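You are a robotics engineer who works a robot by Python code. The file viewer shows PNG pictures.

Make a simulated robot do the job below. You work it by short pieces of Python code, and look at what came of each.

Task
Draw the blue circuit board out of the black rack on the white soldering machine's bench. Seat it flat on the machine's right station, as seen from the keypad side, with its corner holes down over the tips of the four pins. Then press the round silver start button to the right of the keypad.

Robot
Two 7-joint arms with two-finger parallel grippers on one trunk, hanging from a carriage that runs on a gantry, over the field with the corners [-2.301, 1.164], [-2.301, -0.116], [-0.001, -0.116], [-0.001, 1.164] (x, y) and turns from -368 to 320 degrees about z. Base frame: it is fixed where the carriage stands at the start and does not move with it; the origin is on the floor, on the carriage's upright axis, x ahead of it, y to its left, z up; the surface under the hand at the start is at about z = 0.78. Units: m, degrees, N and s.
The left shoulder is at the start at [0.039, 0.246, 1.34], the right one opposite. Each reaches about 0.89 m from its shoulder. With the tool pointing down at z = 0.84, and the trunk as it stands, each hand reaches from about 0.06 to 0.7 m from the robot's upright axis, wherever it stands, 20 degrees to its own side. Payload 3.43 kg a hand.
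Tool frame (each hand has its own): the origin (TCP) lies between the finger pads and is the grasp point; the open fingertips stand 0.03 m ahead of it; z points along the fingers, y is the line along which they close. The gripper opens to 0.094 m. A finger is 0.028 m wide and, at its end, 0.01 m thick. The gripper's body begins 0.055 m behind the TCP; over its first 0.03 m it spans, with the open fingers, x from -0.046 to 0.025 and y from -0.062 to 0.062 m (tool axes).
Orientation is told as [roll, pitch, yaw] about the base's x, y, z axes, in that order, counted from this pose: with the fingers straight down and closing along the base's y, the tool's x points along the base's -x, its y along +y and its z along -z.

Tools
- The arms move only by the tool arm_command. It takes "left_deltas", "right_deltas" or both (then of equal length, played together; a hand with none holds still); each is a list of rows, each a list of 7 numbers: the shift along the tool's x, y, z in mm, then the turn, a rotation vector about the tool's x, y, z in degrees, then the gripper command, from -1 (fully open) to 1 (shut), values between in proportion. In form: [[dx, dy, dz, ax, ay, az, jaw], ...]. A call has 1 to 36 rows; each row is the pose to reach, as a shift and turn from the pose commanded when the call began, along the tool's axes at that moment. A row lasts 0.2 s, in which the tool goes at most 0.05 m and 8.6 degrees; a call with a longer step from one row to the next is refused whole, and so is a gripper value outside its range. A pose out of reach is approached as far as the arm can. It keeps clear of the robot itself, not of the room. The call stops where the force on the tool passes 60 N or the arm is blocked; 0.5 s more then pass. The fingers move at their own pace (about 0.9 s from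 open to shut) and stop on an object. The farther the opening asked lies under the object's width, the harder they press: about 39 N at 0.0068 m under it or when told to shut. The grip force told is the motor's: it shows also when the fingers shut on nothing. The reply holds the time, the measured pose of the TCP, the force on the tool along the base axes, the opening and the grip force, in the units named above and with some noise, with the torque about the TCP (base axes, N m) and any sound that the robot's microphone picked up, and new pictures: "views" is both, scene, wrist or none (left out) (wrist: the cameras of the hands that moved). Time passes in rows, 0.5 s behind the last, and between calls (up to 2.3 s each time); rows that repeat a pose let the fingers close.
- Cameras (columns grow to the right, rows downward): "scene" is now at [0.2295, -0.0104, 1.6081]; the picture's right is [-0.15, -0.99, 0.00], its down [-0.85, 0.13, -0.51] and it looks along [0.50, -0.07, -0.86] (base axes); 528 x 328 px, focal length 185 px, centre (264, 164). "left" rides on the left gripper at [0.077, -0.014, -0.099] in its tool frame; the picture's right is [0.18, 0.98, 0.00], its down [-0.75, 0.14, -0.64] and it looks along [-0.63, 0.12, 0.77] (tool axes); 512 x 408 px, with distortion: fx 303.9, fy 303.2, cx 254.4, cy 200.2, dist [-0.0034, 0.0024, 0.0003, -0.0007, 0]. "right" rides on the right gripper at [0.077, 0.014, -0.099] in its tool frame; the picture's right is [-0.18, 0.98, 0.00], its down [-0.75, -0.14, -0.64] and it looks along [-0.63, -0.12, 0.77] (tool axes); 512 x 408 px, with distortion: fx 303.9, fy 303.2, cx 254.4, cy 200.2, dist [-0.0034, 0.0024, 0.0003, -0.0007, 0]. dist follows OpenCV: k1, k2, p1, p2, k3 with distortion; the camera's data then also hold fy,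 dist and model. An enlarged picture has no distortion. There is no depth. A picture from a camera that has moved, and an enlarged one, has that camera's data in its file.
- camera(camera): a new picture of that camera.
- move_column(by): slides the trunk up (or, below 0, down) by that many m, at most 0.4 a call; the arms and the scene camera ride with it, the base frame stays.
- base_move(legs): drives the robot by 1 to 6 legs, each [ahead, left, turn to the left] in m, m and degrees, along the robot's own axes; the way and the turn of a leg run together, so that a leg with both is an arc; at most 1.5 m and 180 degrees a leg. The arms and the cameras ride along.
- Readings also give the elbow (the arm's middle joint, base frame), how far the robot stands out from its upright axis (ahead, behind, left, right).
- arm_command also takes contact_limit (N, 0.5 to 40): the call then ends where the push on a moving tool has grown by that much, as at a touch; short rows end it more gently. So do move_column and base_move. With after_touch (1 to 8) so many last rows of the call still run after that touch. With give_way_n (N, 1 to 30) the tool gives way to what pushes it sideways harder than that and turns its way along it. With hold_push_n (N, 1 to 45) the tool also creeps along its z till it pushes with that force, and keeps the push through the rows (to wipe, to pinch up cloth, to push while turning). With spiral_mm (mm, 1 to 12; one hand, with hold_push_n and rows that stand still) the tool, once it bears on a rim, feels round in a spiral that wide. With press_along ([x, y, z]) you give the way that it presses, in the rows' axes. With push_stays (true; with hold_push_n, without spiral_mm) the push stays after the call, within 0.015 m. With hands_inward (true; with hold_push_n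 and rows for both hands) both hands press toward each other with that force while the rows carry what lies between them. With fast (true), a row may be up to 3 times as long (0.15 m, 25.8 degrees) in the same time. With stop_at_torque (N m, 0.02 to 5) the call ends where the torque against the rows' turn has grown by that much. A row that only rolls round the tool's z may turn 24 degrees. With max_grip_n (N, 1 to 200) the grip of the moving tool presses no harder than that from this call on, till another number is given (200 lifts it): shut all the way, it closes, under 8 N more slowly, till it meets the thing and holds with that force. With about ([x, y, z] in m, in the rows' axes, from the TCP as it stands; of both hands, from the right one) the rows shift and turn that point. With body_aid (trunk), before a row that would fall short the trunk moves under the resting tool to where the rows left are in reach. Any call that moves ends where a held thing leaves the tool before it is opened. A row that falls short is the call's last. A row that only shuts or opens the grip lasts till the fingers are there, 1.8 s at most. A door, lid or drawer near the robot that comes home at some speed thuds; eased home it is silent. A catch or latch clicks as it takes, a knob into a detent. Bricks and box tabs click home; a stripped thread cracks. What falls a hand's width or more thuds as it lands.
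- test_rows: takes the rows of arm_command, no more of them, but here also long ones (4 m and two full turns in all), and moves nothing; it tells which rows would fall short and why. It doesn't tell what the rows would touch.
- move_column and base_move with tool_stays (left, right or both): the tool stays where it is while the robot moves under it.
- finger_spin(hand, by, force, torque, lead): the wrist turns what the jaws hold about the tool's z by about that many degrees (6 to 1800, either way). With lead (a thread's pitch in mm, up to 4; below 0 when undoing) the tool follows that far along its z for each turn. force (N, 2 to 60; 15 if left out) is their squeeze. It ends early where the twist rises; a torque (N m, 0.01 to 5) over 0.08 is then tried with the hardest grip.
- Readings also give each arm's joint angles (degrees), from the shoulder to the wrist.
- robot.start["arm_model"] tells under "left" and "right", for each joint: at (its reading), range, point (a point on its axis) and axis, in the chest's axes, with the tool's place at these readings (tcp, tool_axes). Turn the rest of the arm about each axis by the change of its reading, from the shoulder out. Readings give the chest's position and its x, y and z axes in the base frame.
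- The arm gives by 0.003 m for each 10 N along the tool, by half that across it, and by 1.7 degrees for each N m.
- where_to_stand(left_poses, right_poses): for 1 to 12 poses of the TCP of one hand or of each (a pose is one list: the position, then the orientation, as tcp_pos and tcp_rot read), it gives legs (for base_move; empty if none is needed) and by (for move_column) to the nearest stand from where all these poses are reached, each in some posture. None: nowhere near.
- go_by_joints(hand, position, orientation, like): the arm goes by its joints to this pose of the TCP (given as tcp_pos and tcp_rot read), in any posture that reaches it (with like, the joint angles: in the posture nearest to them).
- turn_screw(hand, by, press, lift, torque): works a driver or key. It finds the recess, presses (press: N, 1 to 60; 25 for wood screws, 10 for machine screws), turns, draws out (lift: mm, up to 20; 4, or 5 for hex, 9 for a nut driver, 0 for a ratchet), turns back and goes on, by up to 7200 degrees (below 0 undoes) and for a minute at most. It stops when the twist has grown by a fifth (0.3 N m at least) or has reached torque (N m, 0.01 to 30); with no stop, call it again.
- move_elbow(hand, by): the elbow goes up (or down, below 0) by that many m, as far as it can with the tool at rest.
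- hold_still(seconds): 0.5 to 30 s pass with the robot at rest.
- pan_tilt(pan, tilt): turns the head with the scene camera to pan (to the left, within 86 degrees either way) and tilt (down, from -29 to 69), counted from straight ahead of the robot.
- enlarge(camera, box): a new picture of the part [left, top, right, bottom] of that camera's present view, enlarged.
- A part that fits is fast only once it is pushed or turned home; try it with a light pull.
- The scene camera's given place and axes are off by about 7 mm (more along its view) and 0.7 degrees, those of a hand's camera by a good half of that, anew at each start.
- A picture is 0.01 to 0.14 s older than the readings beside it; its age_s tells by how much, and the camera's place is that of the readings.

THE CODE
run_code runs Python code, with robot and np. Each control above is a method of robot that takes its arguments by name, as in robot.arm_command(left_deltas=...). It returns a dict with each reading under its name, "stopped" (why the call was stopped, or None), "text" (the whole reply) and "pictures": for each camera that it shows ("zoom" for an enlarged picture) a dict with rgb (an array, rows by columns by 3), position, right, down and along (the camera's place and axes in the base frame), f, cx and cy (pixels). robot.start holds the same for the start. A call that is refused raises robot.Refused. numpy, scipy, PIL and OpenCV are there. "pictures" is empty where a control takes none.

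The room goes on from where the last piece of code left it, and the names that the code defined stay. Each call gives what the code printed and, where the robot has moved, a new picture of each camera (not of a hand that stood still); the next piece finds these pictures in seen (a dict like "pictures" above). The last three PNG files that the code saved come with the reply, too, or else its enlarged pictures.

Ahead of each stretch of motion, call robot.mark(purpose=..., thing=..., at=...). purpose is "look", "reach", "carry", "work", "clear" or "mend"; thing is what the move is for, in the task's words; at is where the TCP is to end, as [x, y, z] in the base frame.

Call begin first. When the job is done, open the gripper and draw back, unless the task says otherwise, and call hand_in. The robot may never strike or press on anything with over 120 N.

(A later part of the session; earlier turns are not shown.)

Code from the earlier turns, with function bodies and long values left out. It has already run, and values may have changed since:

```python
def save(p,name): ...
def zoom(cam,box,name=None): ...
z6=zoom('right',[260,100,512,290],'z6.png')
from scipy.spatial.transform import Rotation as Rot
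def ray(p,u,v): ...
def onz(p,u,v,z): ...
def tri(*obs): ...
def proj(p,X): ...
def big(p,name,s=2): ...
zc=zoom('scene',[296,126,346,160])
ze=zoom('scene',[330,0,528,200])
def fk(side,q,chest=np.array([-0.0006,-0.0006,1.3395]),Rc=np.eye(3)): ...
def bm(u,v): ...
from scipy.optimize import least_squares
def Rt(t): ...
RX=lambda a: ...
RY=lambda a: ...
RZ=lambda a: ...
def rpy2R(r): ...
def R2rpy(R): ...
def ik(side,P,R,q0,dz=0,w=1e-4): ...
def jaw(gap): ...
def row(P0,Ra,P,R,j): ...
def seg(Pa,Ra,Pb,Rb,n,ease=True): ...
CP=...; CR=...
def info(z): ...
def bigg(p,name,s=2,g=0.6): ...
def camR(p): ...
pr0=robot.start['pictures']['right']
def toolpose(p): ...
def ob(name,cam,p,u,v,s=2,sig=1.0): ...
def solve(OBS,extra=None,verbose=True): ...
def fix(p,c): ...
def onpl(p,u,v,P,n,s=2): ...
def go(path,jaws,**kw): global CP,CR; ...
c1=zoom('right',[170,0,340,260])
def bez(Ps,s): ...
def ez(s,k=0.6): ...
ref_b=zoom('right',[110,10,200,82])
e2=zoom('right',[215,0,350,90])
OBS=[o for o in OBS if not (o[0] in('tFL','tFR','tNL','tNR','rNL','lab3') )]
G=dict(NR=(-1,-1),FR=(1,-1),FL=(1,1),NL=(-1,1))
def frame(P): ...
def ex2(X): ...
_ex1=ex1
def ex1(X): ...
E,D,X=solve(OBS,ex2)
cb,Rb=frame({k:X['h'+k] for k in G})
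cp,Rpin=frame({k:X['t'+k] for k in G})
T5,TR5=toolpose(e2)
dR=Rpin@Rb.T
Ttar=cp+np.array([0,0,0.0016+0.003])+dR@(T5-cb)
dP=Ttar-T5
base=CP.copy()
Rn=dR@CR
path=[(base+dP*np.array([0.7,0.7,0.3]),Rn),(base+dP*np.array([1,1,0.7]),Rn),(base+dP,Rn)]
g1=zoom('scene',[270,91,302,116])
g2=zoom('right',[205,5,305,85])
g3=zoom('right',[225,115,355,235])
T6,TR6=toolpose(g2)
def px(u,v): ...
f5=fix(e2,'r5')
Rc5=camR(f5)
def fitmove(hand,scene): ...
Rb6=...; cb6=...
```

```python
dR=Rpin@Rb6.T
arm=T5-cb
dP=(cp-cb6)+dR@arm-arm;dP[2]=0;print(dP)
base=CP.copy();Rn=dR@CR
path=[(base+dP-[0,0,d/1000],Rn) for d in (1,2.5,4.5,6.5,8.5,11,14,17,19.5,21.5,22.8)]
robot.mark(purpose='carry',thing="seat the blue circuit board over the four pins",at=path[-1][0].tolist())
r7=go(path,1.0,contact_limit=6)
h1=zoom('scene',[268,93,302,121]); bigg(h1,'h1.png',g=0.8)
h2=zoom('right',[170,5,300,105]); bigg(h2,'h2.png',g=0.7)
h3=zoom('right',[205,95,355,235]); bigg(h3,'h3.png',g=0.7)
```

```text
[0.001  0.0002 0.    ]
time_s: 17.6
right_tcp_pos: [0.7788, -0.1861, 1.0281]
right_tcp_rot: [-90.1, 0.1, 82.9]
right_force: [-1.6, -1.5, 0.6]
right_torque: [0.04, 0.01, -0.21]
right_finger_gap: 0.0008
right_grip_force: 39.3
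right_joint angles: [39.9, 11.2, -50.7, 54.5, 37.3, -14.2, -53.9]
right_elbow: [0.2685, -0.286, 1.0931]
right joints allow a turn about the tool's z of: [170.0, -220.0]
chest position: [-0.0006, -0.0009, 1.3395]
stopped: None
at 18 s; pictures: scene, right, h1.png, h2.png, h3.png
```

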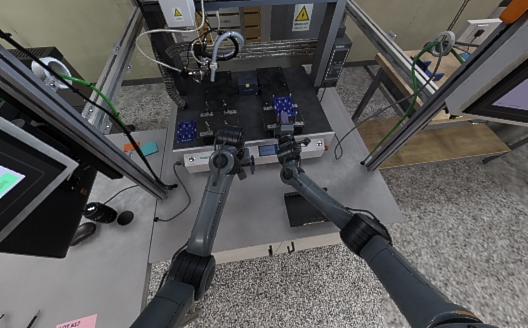

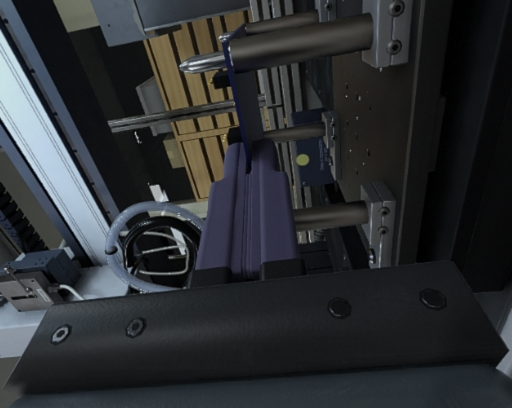

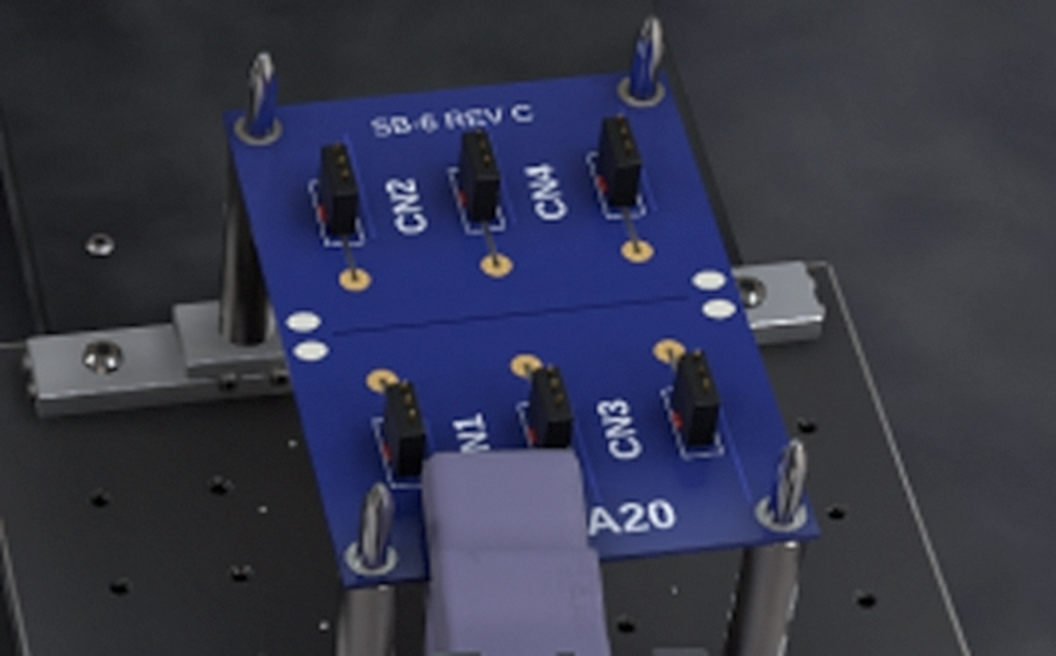

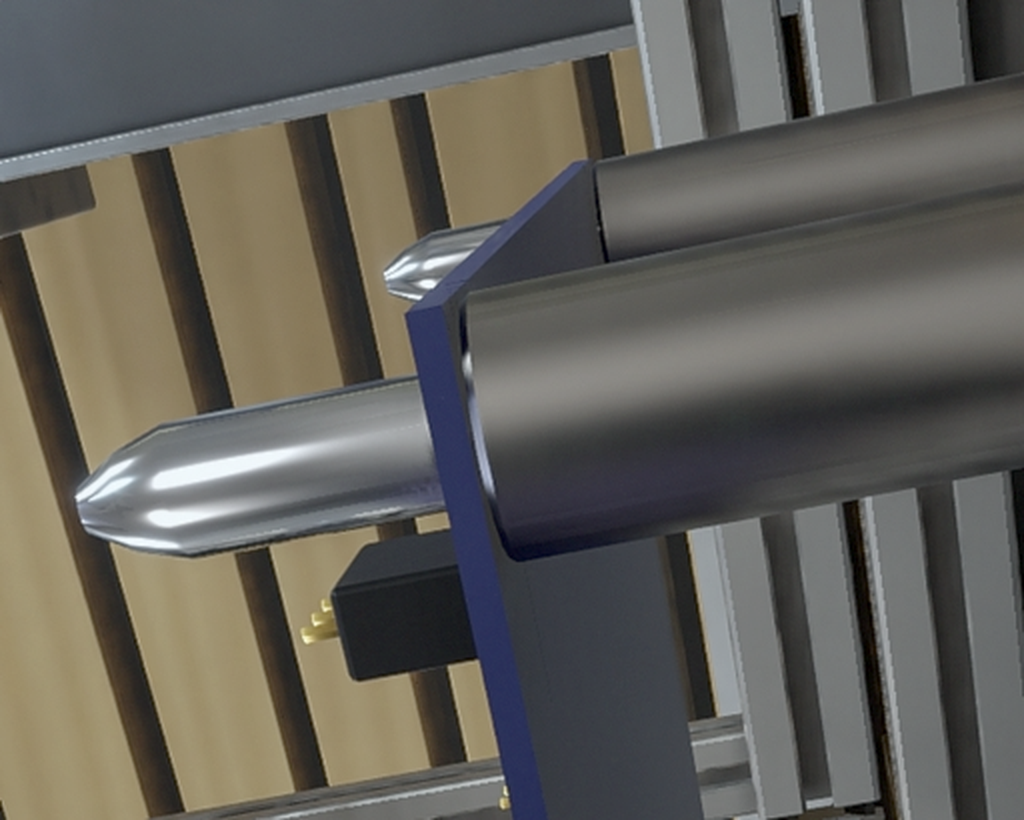

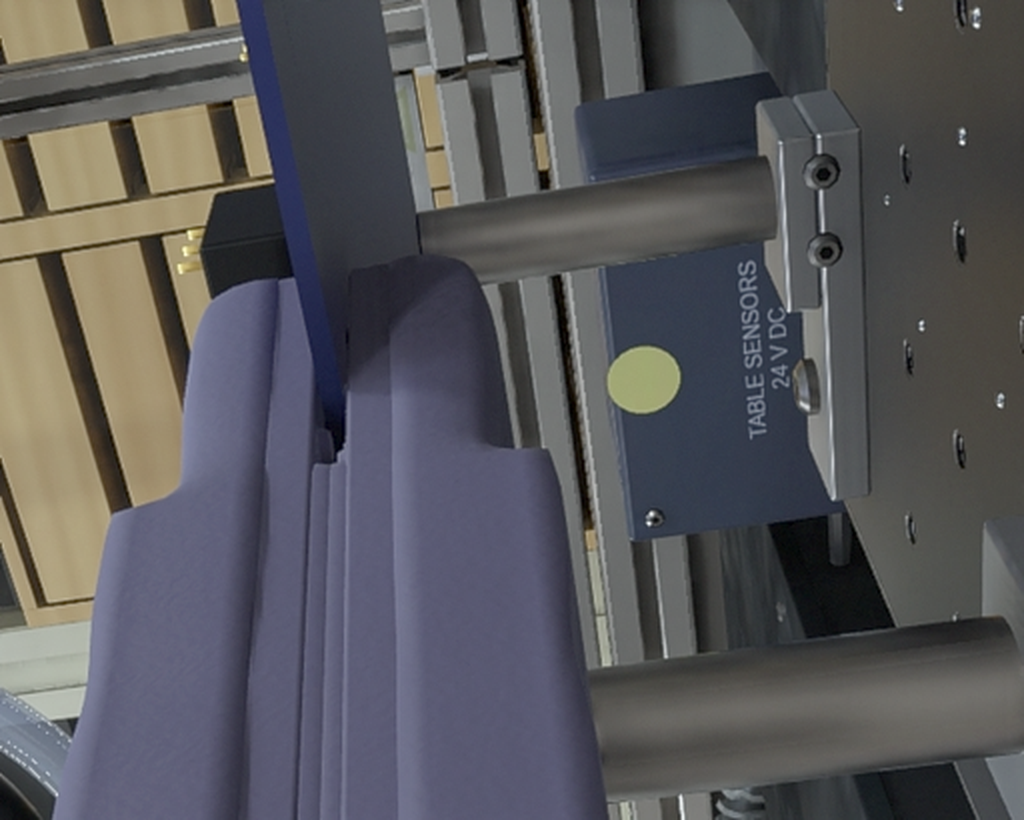

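```python
bigg(ref_b,'ref_b.png',g=1.0)
zbtn=zoom('scene',[314,136,328,147]);bigg(zbtn,'zbtn.png',g=1.0)
print(tri((fix(ze,'s'),282,184),(fix(c1,'r4'),58,297)))
# cable: match points of the scene picture to the curve in the hand picture
cur=np.array([(0,197),(50,240),(95,305),(125,380),(140,450),(146,520),(143,600),(135,680),(126,720),(108,750),(85,820)])/2
curf=np.vstack([np.linspace(a,b,30) for a,b in zip(cur[:-1],cur[1:])])
for uv in [(440,462),(470,428),(520,393),(565,368),(650,325)]:
    best=min((tri((fix(ze,'s'),uv[0]/2,uv[1]/2),(fix(c1,'r4'),*c)) for c in curf),key=lambda t:t[1][0]);print(uv,best)
print(tri((fix(zc,'s'),253.5,171),(fix(c1,'r4'),115,110),(fix(z6,'r0'),100,158.5)))
```

```text
(array([ 0.7243, -0.5299,  1.076 ]), [0.02787335222200536, 0.027873352222005408])
(440, 462) (array([ 0.6761, -0.4259,  0.9602]), [7.868009245577871e-05, 7.868009245589026e-05])
(470, 428) (array([ 0.684 , -0.448 ,  1.0169]), [0.00017026929759462602, 0.0001702692975946394])
(520, 393) (array([ 0.6748, -0.478 ,  1.0849]), [0.00010829148604022585, 0.00010829148604021381])
(565, 368) (array([ 0.669 , -0.5085,  1.1259]), [0.0001276143834207524, 0.0001276143834207454])
(650, 325) (array([ 0.6692, -0.5586,  1.183 ]), [0.011044058385284657, 0.011044058385284715])
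(array([ 0.7248, -0.368 ,  0.8861]), [0.00041311568561745303, 0.0006755449430351859, 0.0002809796708587315])
at 18 s; pictures: ref_b.png, zbtn.png
```

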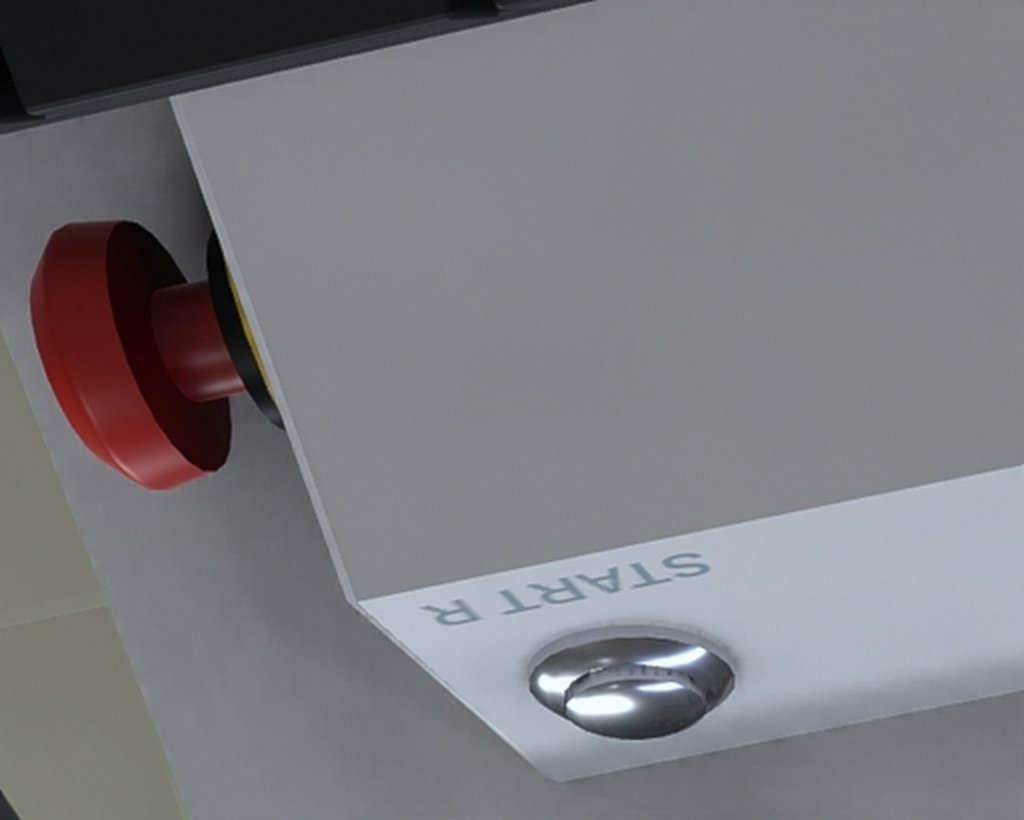

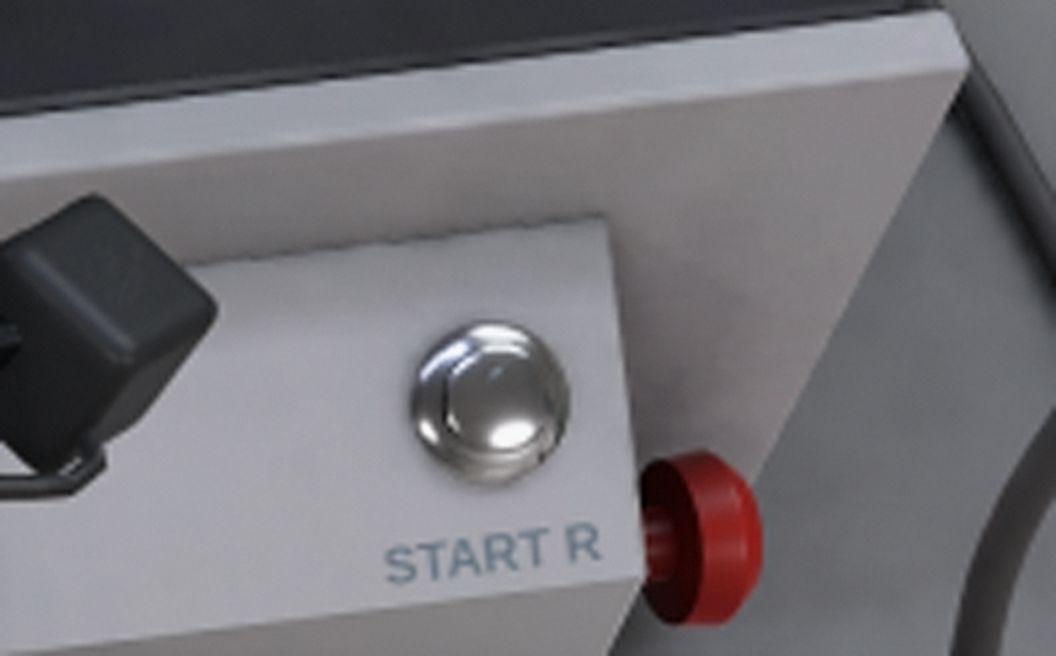

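```python
c0pts=np.array([(0,505),(25,462),(48,415),(66,360),(73,300),(62,255),(35,217),(0,193)])/2
curf=np.vstack([np.linspace(a,b,60) for a,b in zip(cur[:-1],cur[1:])])
CAB=[]
for c in c0pts:
    best=min((tri((fix(z6,'r0'),*c),(fix(c1,'r4'),*k)) for k in curf),key=lambda t:t[1][0]);print(c*2,best,2*proj(fix(ze,'s'),best[0]))
scur=np.array([(650,325),(565,368),(520,393),(490,413),(465,436),(440,464),(427,490),(425,510),(430,522)])/2
scf=np.vstack([np.linspace(a,b,40) for a,b in zip(scur[:-1],scur[1:])])
for c in c0pts:
    best=min((tri((fix(z6,'r0'),*c),(fix(ze,'s'),*k)) for k in scf),key=lambda t:t[1][0]);print(c*2,best,2*proj(fix(c1,'r4'),best[0]));CAB.append(best[0])
print('conn',tri((fix(pr0,'r0'),218,263),(fix(ze,'s'),282,184),(fix(c1,'r4'),54,376)))
# button dome and panel
print('dome',tri((fix(ref_b,'r4'),318,352),(fix(zbtn,'s'),250,198)))
print('ring',tri((fix(ref_b,'r4'),316,338),(fix(zbtn,'s'),245.5,200.5)))
pa=tri((fix(ref_b,'r4'),280,391),(fix(zbtn,'s'),303,108))[0];pb=tri((fix(ref_b,'r4'),179,301),(fix(zbtn,'s'),322,289))[0]
print(pa,pb,np.degrees(np.arctan2((pa-pb)[2],(pa-pb)[0])))
```

```text
[  0. 505.] (array([ 0.6853, -0.4584,  1.0386]), [1.4421616492169542e-05, 1.4421616492081593e-05]) [484.3997 414.8738]
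[ 25. 462.] (array([ 0.7484, -0.4564,  0.9442]), [2.569594729513153e-06, 2.5695947295633144e-06]) [438.1844 426.9207]
[ 48. 415.] (array([ 0.7086, -0.4408,  0.9624]), [6.059265692757836e-06, 6.059265692799098e-06]) [442.4357 441.2737]
[ 66. 360.] (array([ 0.6867, -0.4297,  0.9556]), [3.108196965914973e-06, 3.108196965855419e-06]) [438.7746 457.6913]
[ 73. 300.] (array([ 0.6826, -0.4241,  0.9188]), [1.884972673766194e-05, 1.884972673758931e-05]) [426.7402 476.4986]
[ 62. 255.] (array([ 0.5926, -0.422 ,  1.0267]), [2.260452954005695e-05, 2.260452954007466e-05]) [482.2265 483.0628]
[ 35. 217.] (array([ 0.5672, -0.4275,  1.0446]), [2.3496479542531603e-05, 2.3496479542576607e-05]) [501.972  491.1502]
[  0. 193.] (array([ 0.5513, -0.4353,  1.056 ]), [3.918492981218091e-06, 3.918492981263681e-06]) [518.9187 495.9354]
[  0. 505.] (array([ 0.679 , -0.4574,  1.0456]), [0.00014865534436273552, 0.00014865534436244617]) [146.5532 601.5544]
[ 25. 462.] (array([ 0.6775, -0.4475,  1.026 ]), [2.2896499404947483e-05, 2.2896499405027585e-05]) [148.8878 566.661 ]
[ 48. 415.] (array([ 0.6761, -0.4378,  1.0025]), [0.00013804361028249123, 0.00013804361028237476]) [148.1003 522.4119]
[ 66. 360.] (array([ 0.6745, -0.429 ,  0.9716]), [0.00019151178341121484, 0.00019151178341114477]) [139.2109 461.175 ]
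[ 73. 300.] (array([ 0.6701, -0.4235,  0.9371]), [0.00017680328399130883, 0.00017680328399135103]) [116.7003 389.9183]
[ 62. 255.] (array([ 0.6702, -0.4262,  0.9012]), [1.9369102701715205e-05, 1.936910270174635e-05]) [ 76.3305 308.0246]
[ 35. 217.] (array([ 0.6697, -0.4367,  0.8654]), [0.00018145894479163003, 0.00018145894479148665]) [ 13.1282 222.3637]
[  0. 193.] (array([ 0.6754, -0.4535,  0.8273]), [4.480135842047824e-05, 4.4801358420483296e-05]) [-65.5508 123.5574]
conn (array([ 0.6679, -0.5084,  1.1267]), [0.000598924789630862, 0.0015373631705713551, 0.0010249278264801516])
dome (array([ 0.7235, -0.3682,  0.8888]), [0.00023997838847445544, 0.00023997838847446997])
ring (array([ 0.7249, -0.368 ,  0.8857]), [0.00023355011498581114, 0.00023355011498599714])
[ 0.7474 -0.3895  0.899 ] [ 0.6996 -0.3889  0.8696] 31.589557298544246
at 18 s; pictures: none, as the robot has not moved
```

```python
base=CP.copy();Rn=CR.copy()
path=[(base,Rn)]+[(base+Rn[:,2]*-d,Rn) for d in (0.004,0.016,0.032,0.048)]
robot.mark(purpose='clear',thing='blue circuit board, seated on the pins',at=path[-1][0].tolist())
r8=go(path,jaw(0.018))
i1=zoom('scene',[262,90,308,126]); bigg(i1,'i1.png',g=0.8)
i2=zoom('right',[150,0,380,200]); bigg(i2,'i2.png',g=0.7)
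nb=np.array([-np.sin(np.radians(31.3)),0,np.cos(np.radians(31.3))]);B=np.array([0.7232,-0.3681,0.8895])
Rbt=Rot.from_rotvec(nb*np.radians(-15)).as_matrix()@RY(37)@RX(-90)@Rt(0)
Pc=B-Rbt@np.array([0,0.0075,0.0295]);Ppb=Pc+0.018*nb
def boxpts(x,y,z): return np.array(np.meshgrid(np.linspace(*x,7),np.linspace(*y,7),np.linspace(*z,7))).reshape(3,-1).T
HP=np.vstack([boxpts((-.03,.03),(-.06,.06),(-.12,-.055)),boxpts((-.046,0),(-.022,.022),(-.1,-.055)),boxpts((.055,.112),(-.012,.04),(-.135,-.08)),boxpts((-.045,.045),(-.045,.045),(-.24,-.12)),boxpts((-.014,.014),(-.019,.019),(-.055,.006)),boxpts((-.014,.014),(-.01,.01),(0,.03))])
CABf=np.vstack([np.linspace(a,b,10) for a,b in zip([np.array([.668,-.508,1.127])]+CAB[:-1],CAB)])
n=11;rv=Rot.from_matrix(CR.T@Rbt).as_rotvec()
pathb=[(bez([CP,CP+[-0.06,-0.03,0],Ppb+0.07*nb+[-0.005,0.01,0],Ppb],ez(i/n,0.7)),CR@Rot.from_rotvec(rv*ez(i/(n-1))).as_matrix()) for i in range(1,n+1)]
for P,R in pathb+[(Pc-0.004*nb,Rbt)]:
    W=P+HP@R.T;print(P,'cable',np.linalg.norm(W[:,None]-CABf[None],axis=2).min().round(3),'tip',P+R[:,2]*.03,'minz',W[:,2].min().round(3))
print(robot.test_rows(right_deltas=[row(CP,CR,P,R,1) for P,R in pathb+[(Pc-0.008*nb,Rbt)]])['text'])
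```

```text
time_s: 19.6
right_tcp_pos: [0.7299, -0.1793, 1.0275]
right_tcp_rot: [-89.9, 0.2, 83.1]
right_force: [0.0, 0.3, 0.6]
right_torque: [0.0, 0.0, -0.03]
right_finger_gap: 0.0177
right_grip_force: 0.0
right_joint angles: [33.3, 16.2, -52.1, 69.0, 42.0, -19.0, -58.5]
right_elbow: [0.2383, -0.3199, 1.0736]
right joints allow a turn about the tool's z of: [160.0, -200.0]
chest position: [-0.0006, -0.0006, 1.3395]
stopped: None
[ 0.7229 -0.1841  1.0279] cable 0.152 tip [ 0.7526 -0.1878  1.0268] minz 0.97
[ 0.7114 -0.1942  1.0266] cable 0.149 tip [ 0.741  -0.198   1.0238] minz 0.971
[ 0.6986 -0.2115  1.0231] cable 0.142 tip [ 0.7279 -0.2154  1.0182] minz 0.972
[ 0.6866 -0.2359  1.0166] cable 0.133 tip [ 0.7155 -0.2398  1.0094] minz 0.97
[ 0.6777 -0.2654  1.0069] cable 0.118 tip [ 0.7058 -0.2692  0.9973] minz 0.966
[ 0.6728 -0.296   0.9941] cable 0.102 tip [ 0.7001 -0.2997  0.9821] minz 0.959
[ 0.6726 -0.3237  0.9792] cable 0.089 tip [ 0.6988 -0.3272  0.9651] minz 0.949
[ 0.6764 -0.345   0.9635] cable 0.067 tip [ 0.7016 -0.3483  0.9475] minz 0.937
[ 0.6829 -0.3585  0.9486] cable 0.049 tip [ 0.7072 -0.3615  0.9312] minz 0.921
[ 0.6898 -0.365   0.9364] cable 0.036 tip [ 0.7135 -0.3679  0.9181] minz 0.908
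[ 0.6949 -0.3671  0.9287] cable 0.032 tip [ 0.7186 -0.37    0.9104] minz 0.901
[ 0.7063 -0.3671  0.9099] cable 0.029 tip [ 0.73   -0.37    0.8916] minz 0.882
every row is in reach
at 20 s; pictures: scene, right, i1.png, i2.png
```

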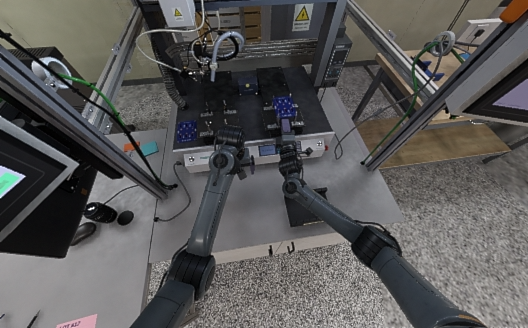

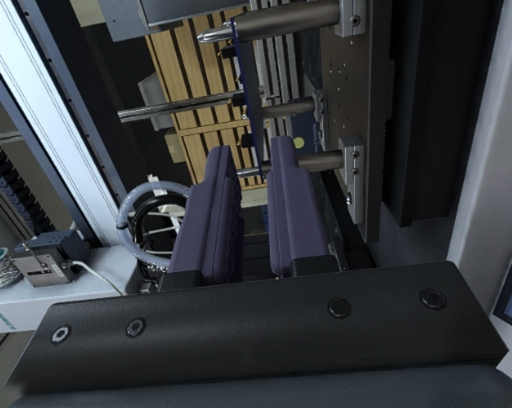

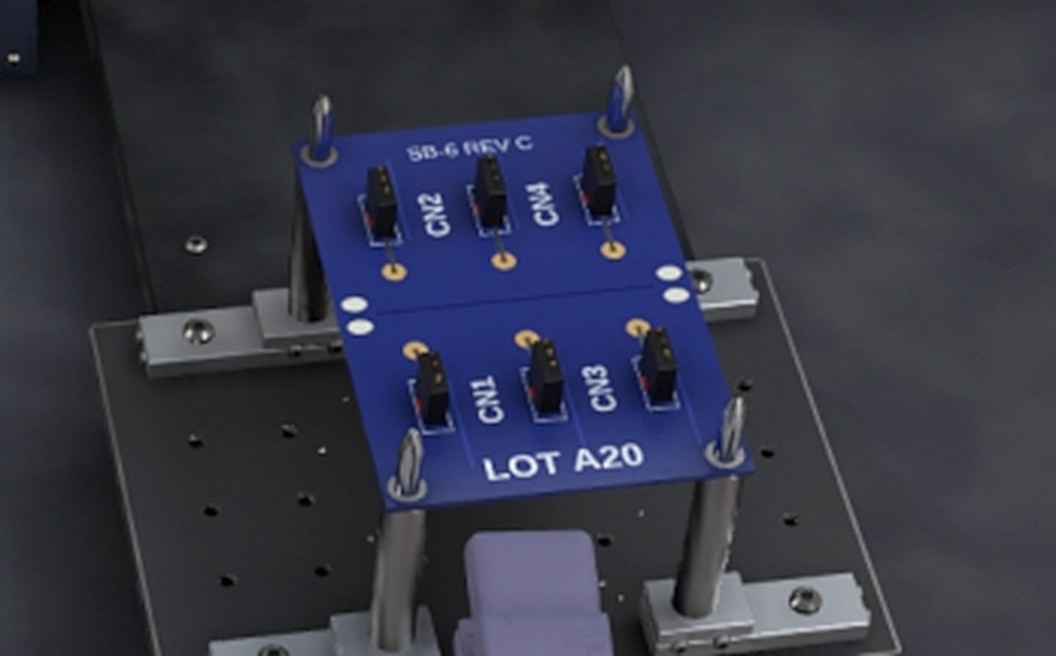

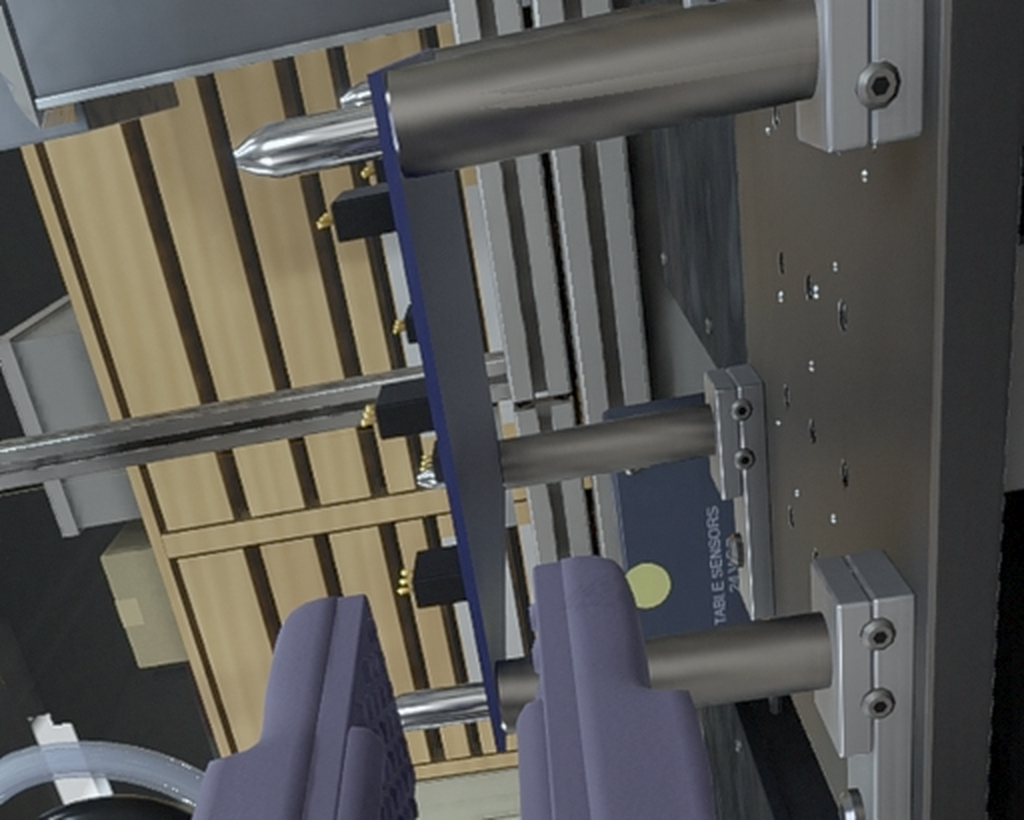

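```python
robot.mark(purpose='reach',thing='round silver start button to the right of the keypad',at=Ppb.tolist())
r9=go(pathb,1.0)
j1=zoom('scene',[296,126,346,166]); bigg(j1,'j1.png',g=0.9)
j2=zoom('right',[190,70,370,215]); bigg(j2,'j2.png',g=0.8)
j3=zoom('scene',[254,135,306,162]); bigg(j3,'j3.png',g=0.9)
T9,TR9=toolpose(j2);print(T9-Ppb,2*proj(fix(j2,'r9'),B),2*proj(fix(j2,'r9'),T9+TR9@[0,.0075,.0295]),2*proj(fix(j1,'s'),B),2*proj(fix(j1,'s'),T9+TR9@[0,.0075,.0295]))
```

```text
time_s: 22.2
right_tcp_pos: [0.6945, -0.3673, 0.9286]
right_tcp_rot: [-52.2, -7.9, 77.1]
right_force: [-0.4, 0.4, -0.6]
right_torque: [0.0, 0.0, -0.03]
right_finger_gap: 0.0002
right_grip_force: 30.2
right_joint angles: [25.7, 31.8, -24.7, 73.9, -12.1, -38.0, -31.8]
right_elbow: [0.1945, -0.4136, 1.0897]
right joints allow a turn about the tool's z of: [170.0, -230.0]
chest position: [-0.0006, -0.0006, 1.34]
stopped: None
[ 0.      0.0009 -0.0005] [508.2158 406.0766] [452.01  518.578] [516.0064 289.3946] [536.2776 284.3206]
at 22 s; pictures: scene, right, j1.png, j2.png, j3.png
```

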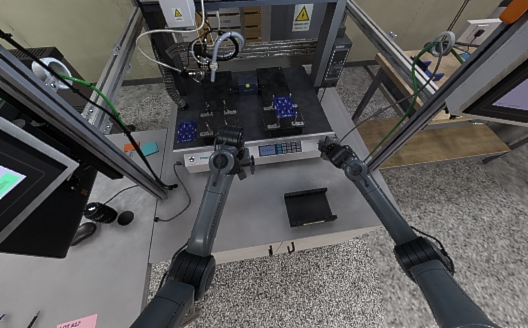

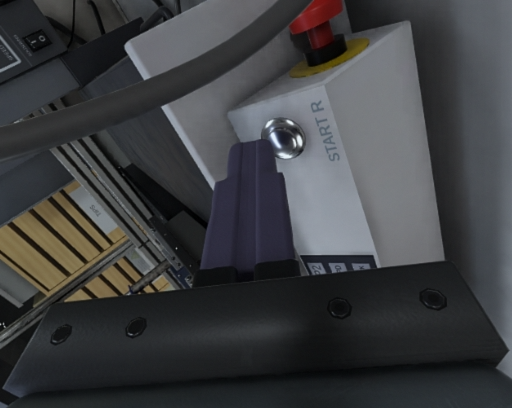

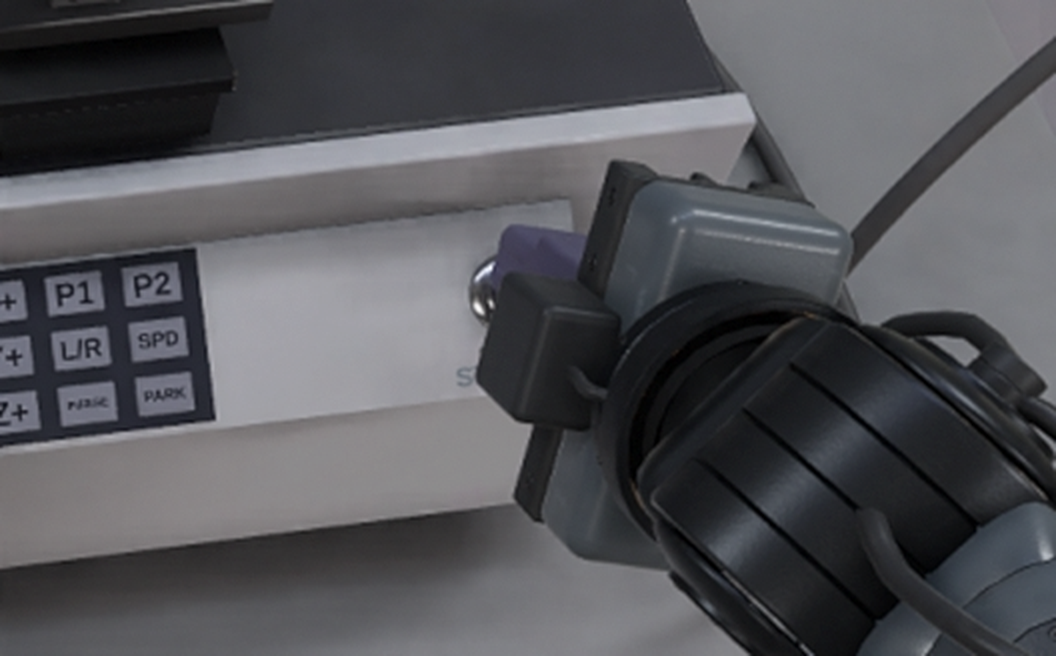

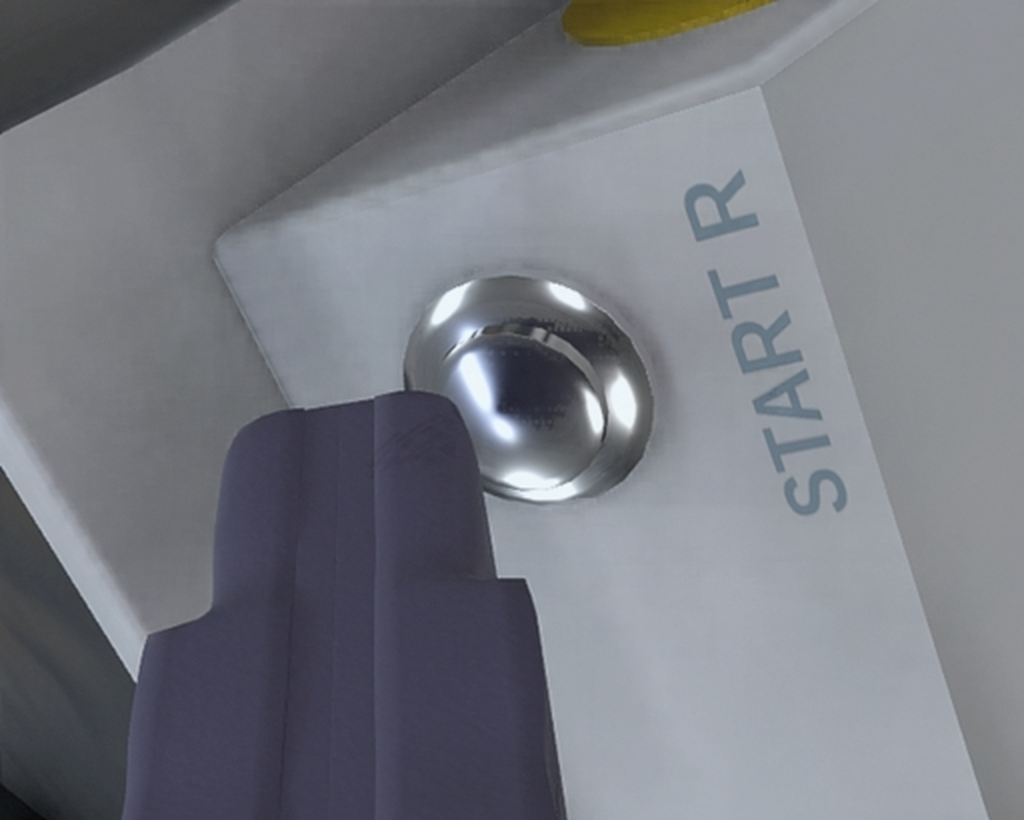

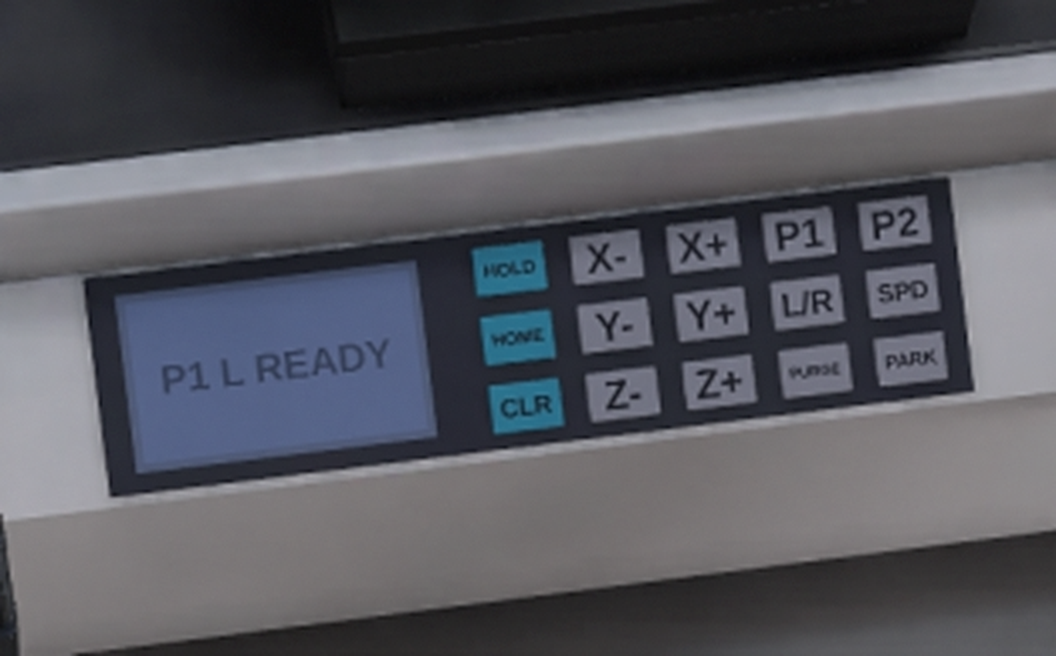

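```python
base=CP.copy()
path=[(base-nb*d/1000,Rbt) for d in (5,10,14,16.5,18.5,20,21.5,23,24.5,26)]
robot.mark(purpose='work',thing='press the round silver start button',at=(Pc-0.003*nb).tolist())
r10=go(path,1.0,contact_limit=12)
print('travel',(base-np.array(r10['right_tcp_pos']))@nb,'force',np.array(r10['right_force'])@nb)
k2=zoom('right',[210,95,310,185]); bigg(k2,'k2.png',g=0.8)
k3=zoom('scene',[160,20,360,180]); bigg(k3,'k3.png',g=0.9)
k4=zoom('scene',[254,135,306,162]); bigg(k4,'k4.png',g=0.9)
```

```text
time_s: 24.6
right_tcp_pos: [0.7053, -0.3671, 0.9133]
right_tcp_rot: [-52.3, -7.9, 77.1]
right_force: [-2.8, -0.4, 2.5]
right_torque: [0.01, -0.02, 0.01]
right_finger_gap: 0.0002
right_grip_force: 30.3
right_joint angles: [27.7, 30.1, -26.3, 68.8, -10.5, -35.3, -33.2]
right_elbow: [0.2011, -0.4036, 1.0887]
right joints allow a turn about the tool's z of: [190.0, -230.0]
chest position: [-0.0007, -0.0007, 1.3399]
heard: click
stopped in row 10 (right hand): the force on the tool changed by as much as was asked; the commanded pose now lies on the row's line, as far along as the tool got
stopped: stopped in row 10 (right hand): the force on the tool changed by as much as was asked; the commanded pose now lies on the row's line, as far along as the tool got
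travel 0.01854699928000436 force 3.590800588594645
at 25 s; pictures: scene, right, k2.png, k3.png, k4.png
```

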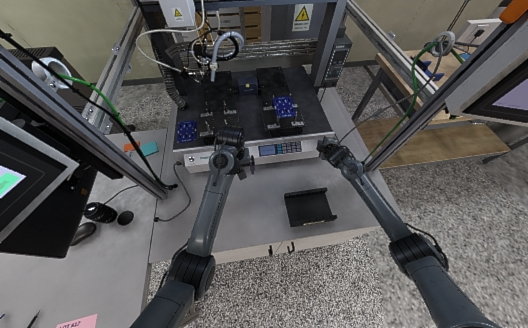

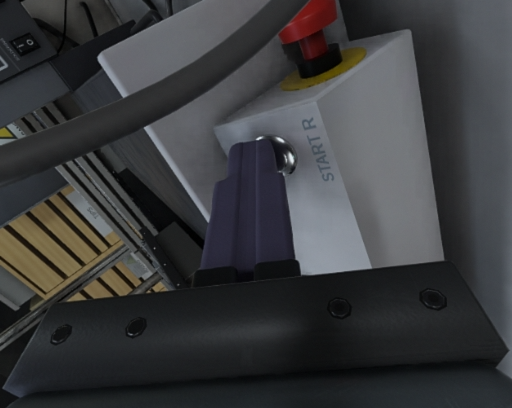

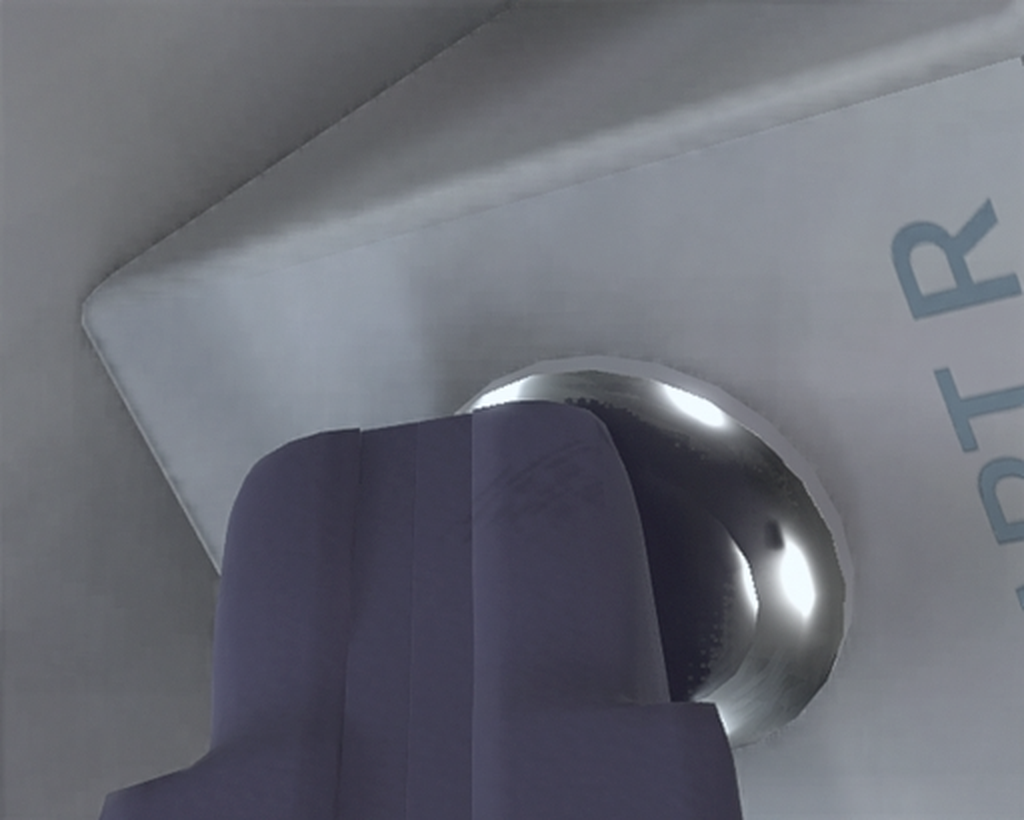

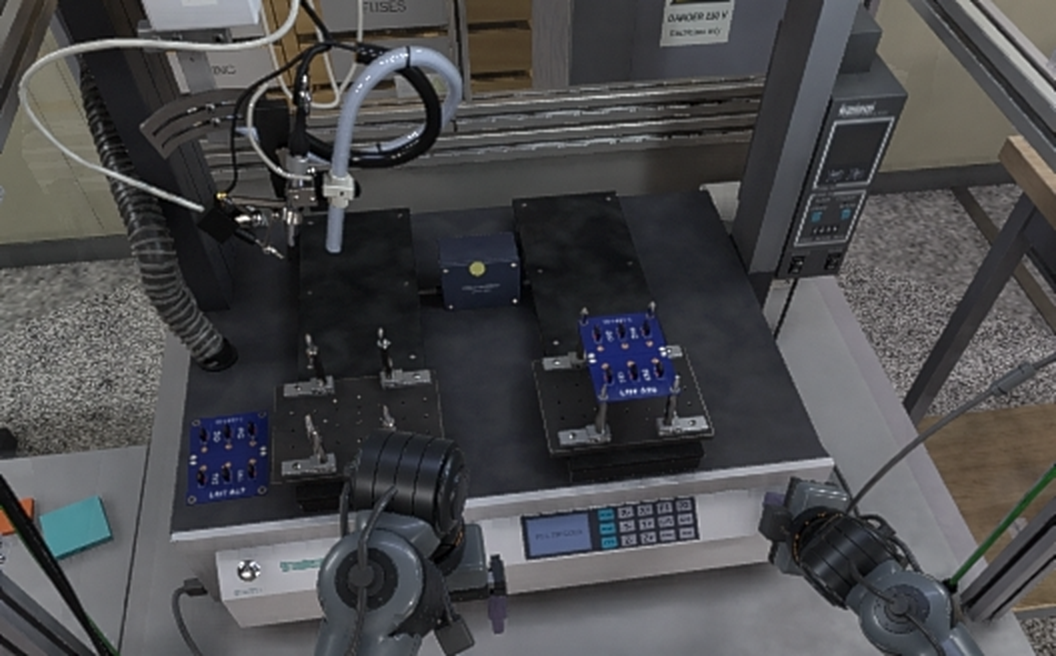

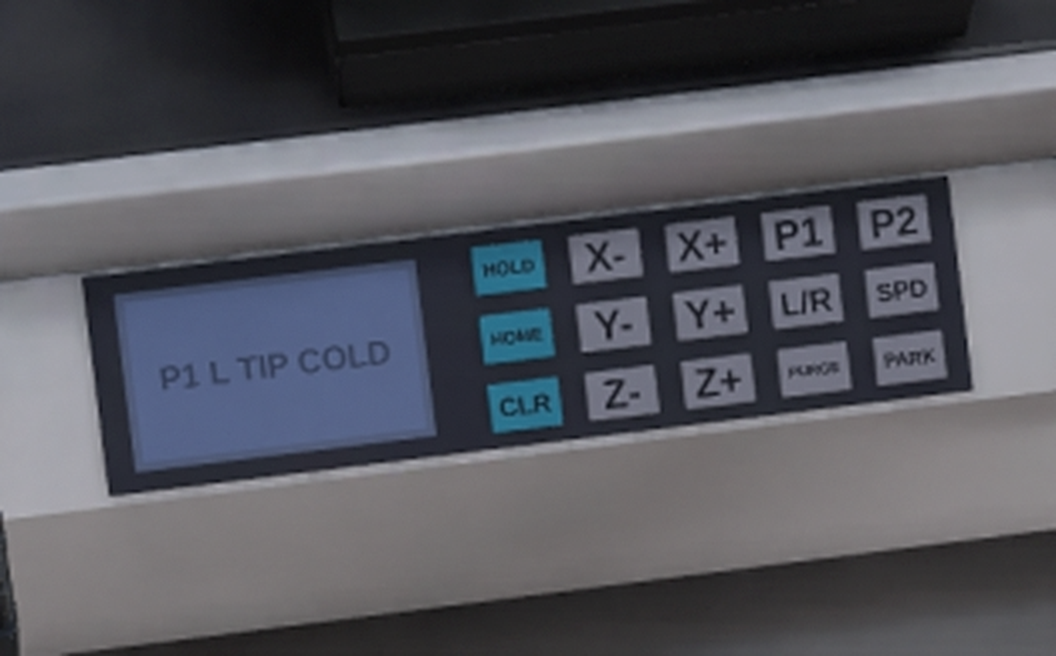

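```python
base=CP.copy();Pe=np.array([0.565,-0.335,1.03]);n=8
path=[(bez([base,base+0.05*nb+[-0.01,0,0],Pe],ez(i/n,0.7)),CR.copy()) for i in range(1,n+1)]
robot.mark(purpose='clear',thing='round silver start button',at=Pe.tolist())
r11=go(path,[1,1,1,0.4,-0.2,-0.8,-1,-1])
l1=zoom('scene',[160,20,380,240]); bigg(l1,'l1.png',g=0.9)
l2=zoom('scene',[250,88,340,165]); bigg(l2,'l2.png',g=0.9)
l3=zoom('scene',[262,90,308,126]); bigg(l3,'l3.png',g=0.8)
```

```text
time_s: 26.6
right_tcp_pos: [0.5641, -0.3352, 1.0303]
right_tcp_rot: [-52.0, -7.7, 76.9]
right_force: [0.2, -0.1, 0.6]
right_torque: [0.0, -0.02, 0.0]
right_finger_gap: 0.094
right_grip_force: 0.0
right_joint angles: [6.1, 40.5, -9.9, 114.0, -27.9, -58.4, -15.0]
right_elbow: [0.0953, -0.4608, 1.0834]
right joints allow a turn about the tool's z of: [140.0, -200.0]
chest position: [-0.0005, -0.0006, 1.34]
stopped: None
at 27 s; pictures: scene, right, l1.png, l2.png, l3.png
```

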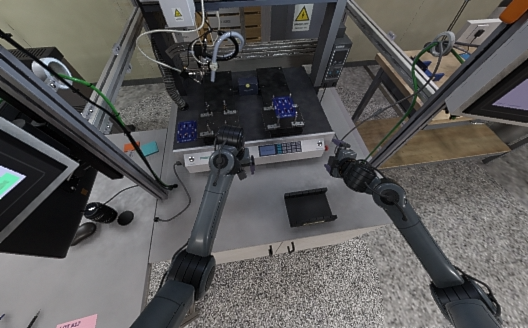

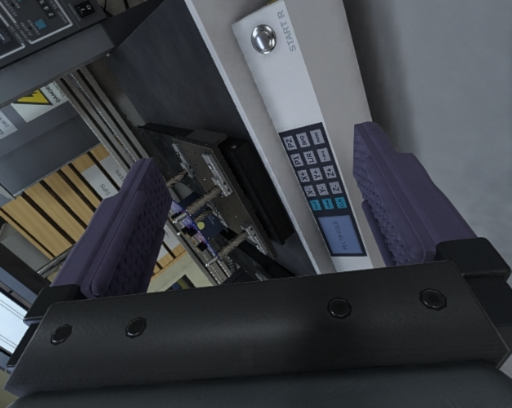

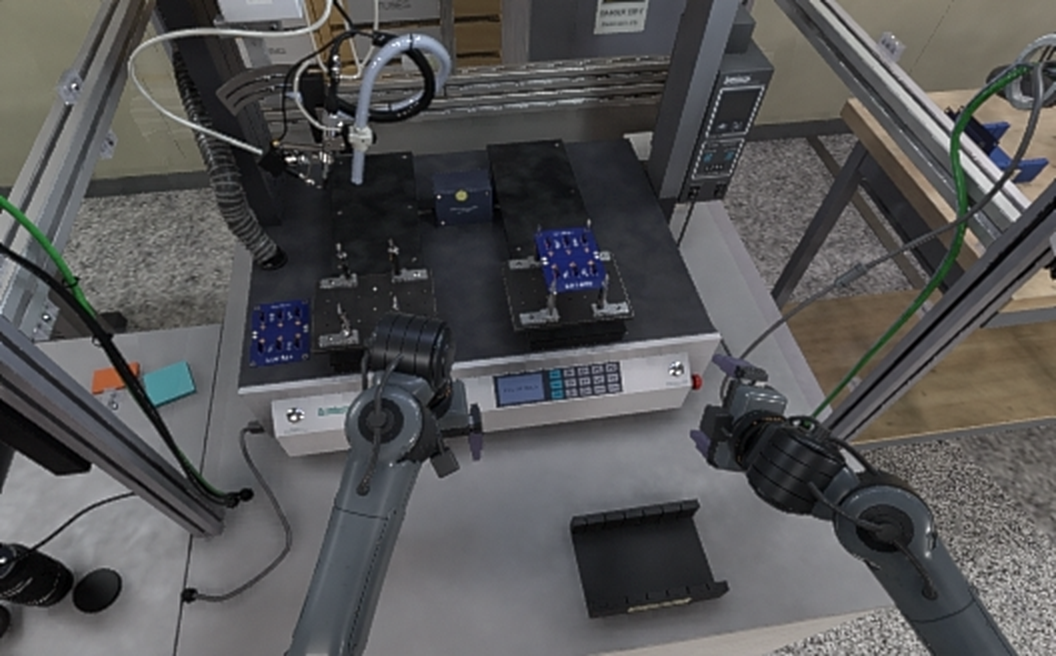

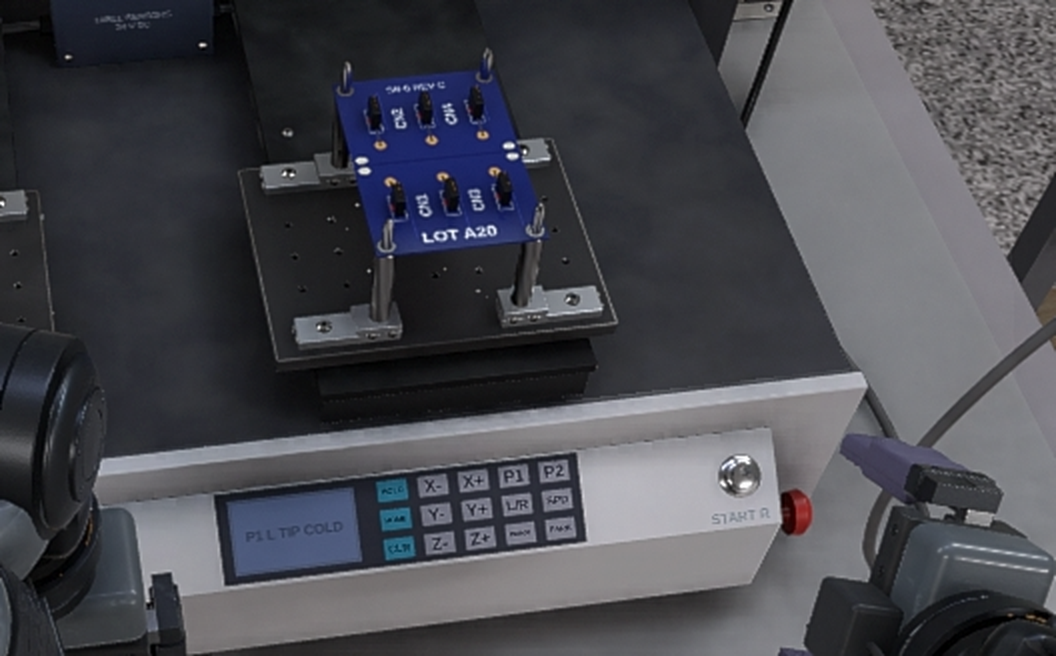

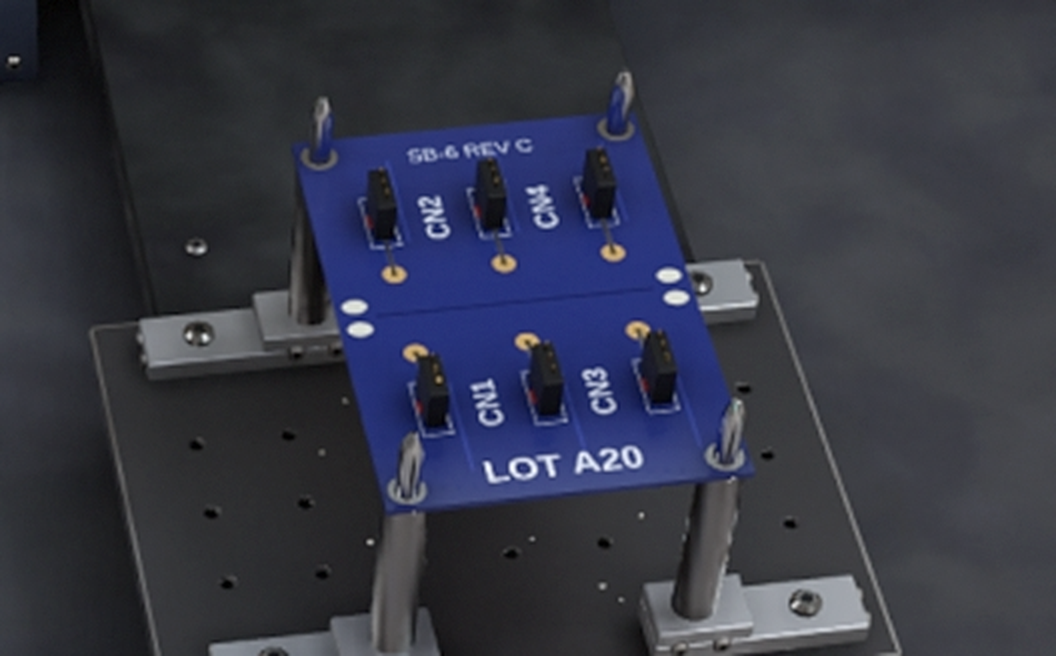

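Request:
hand_in()

```text
Handed in.
```

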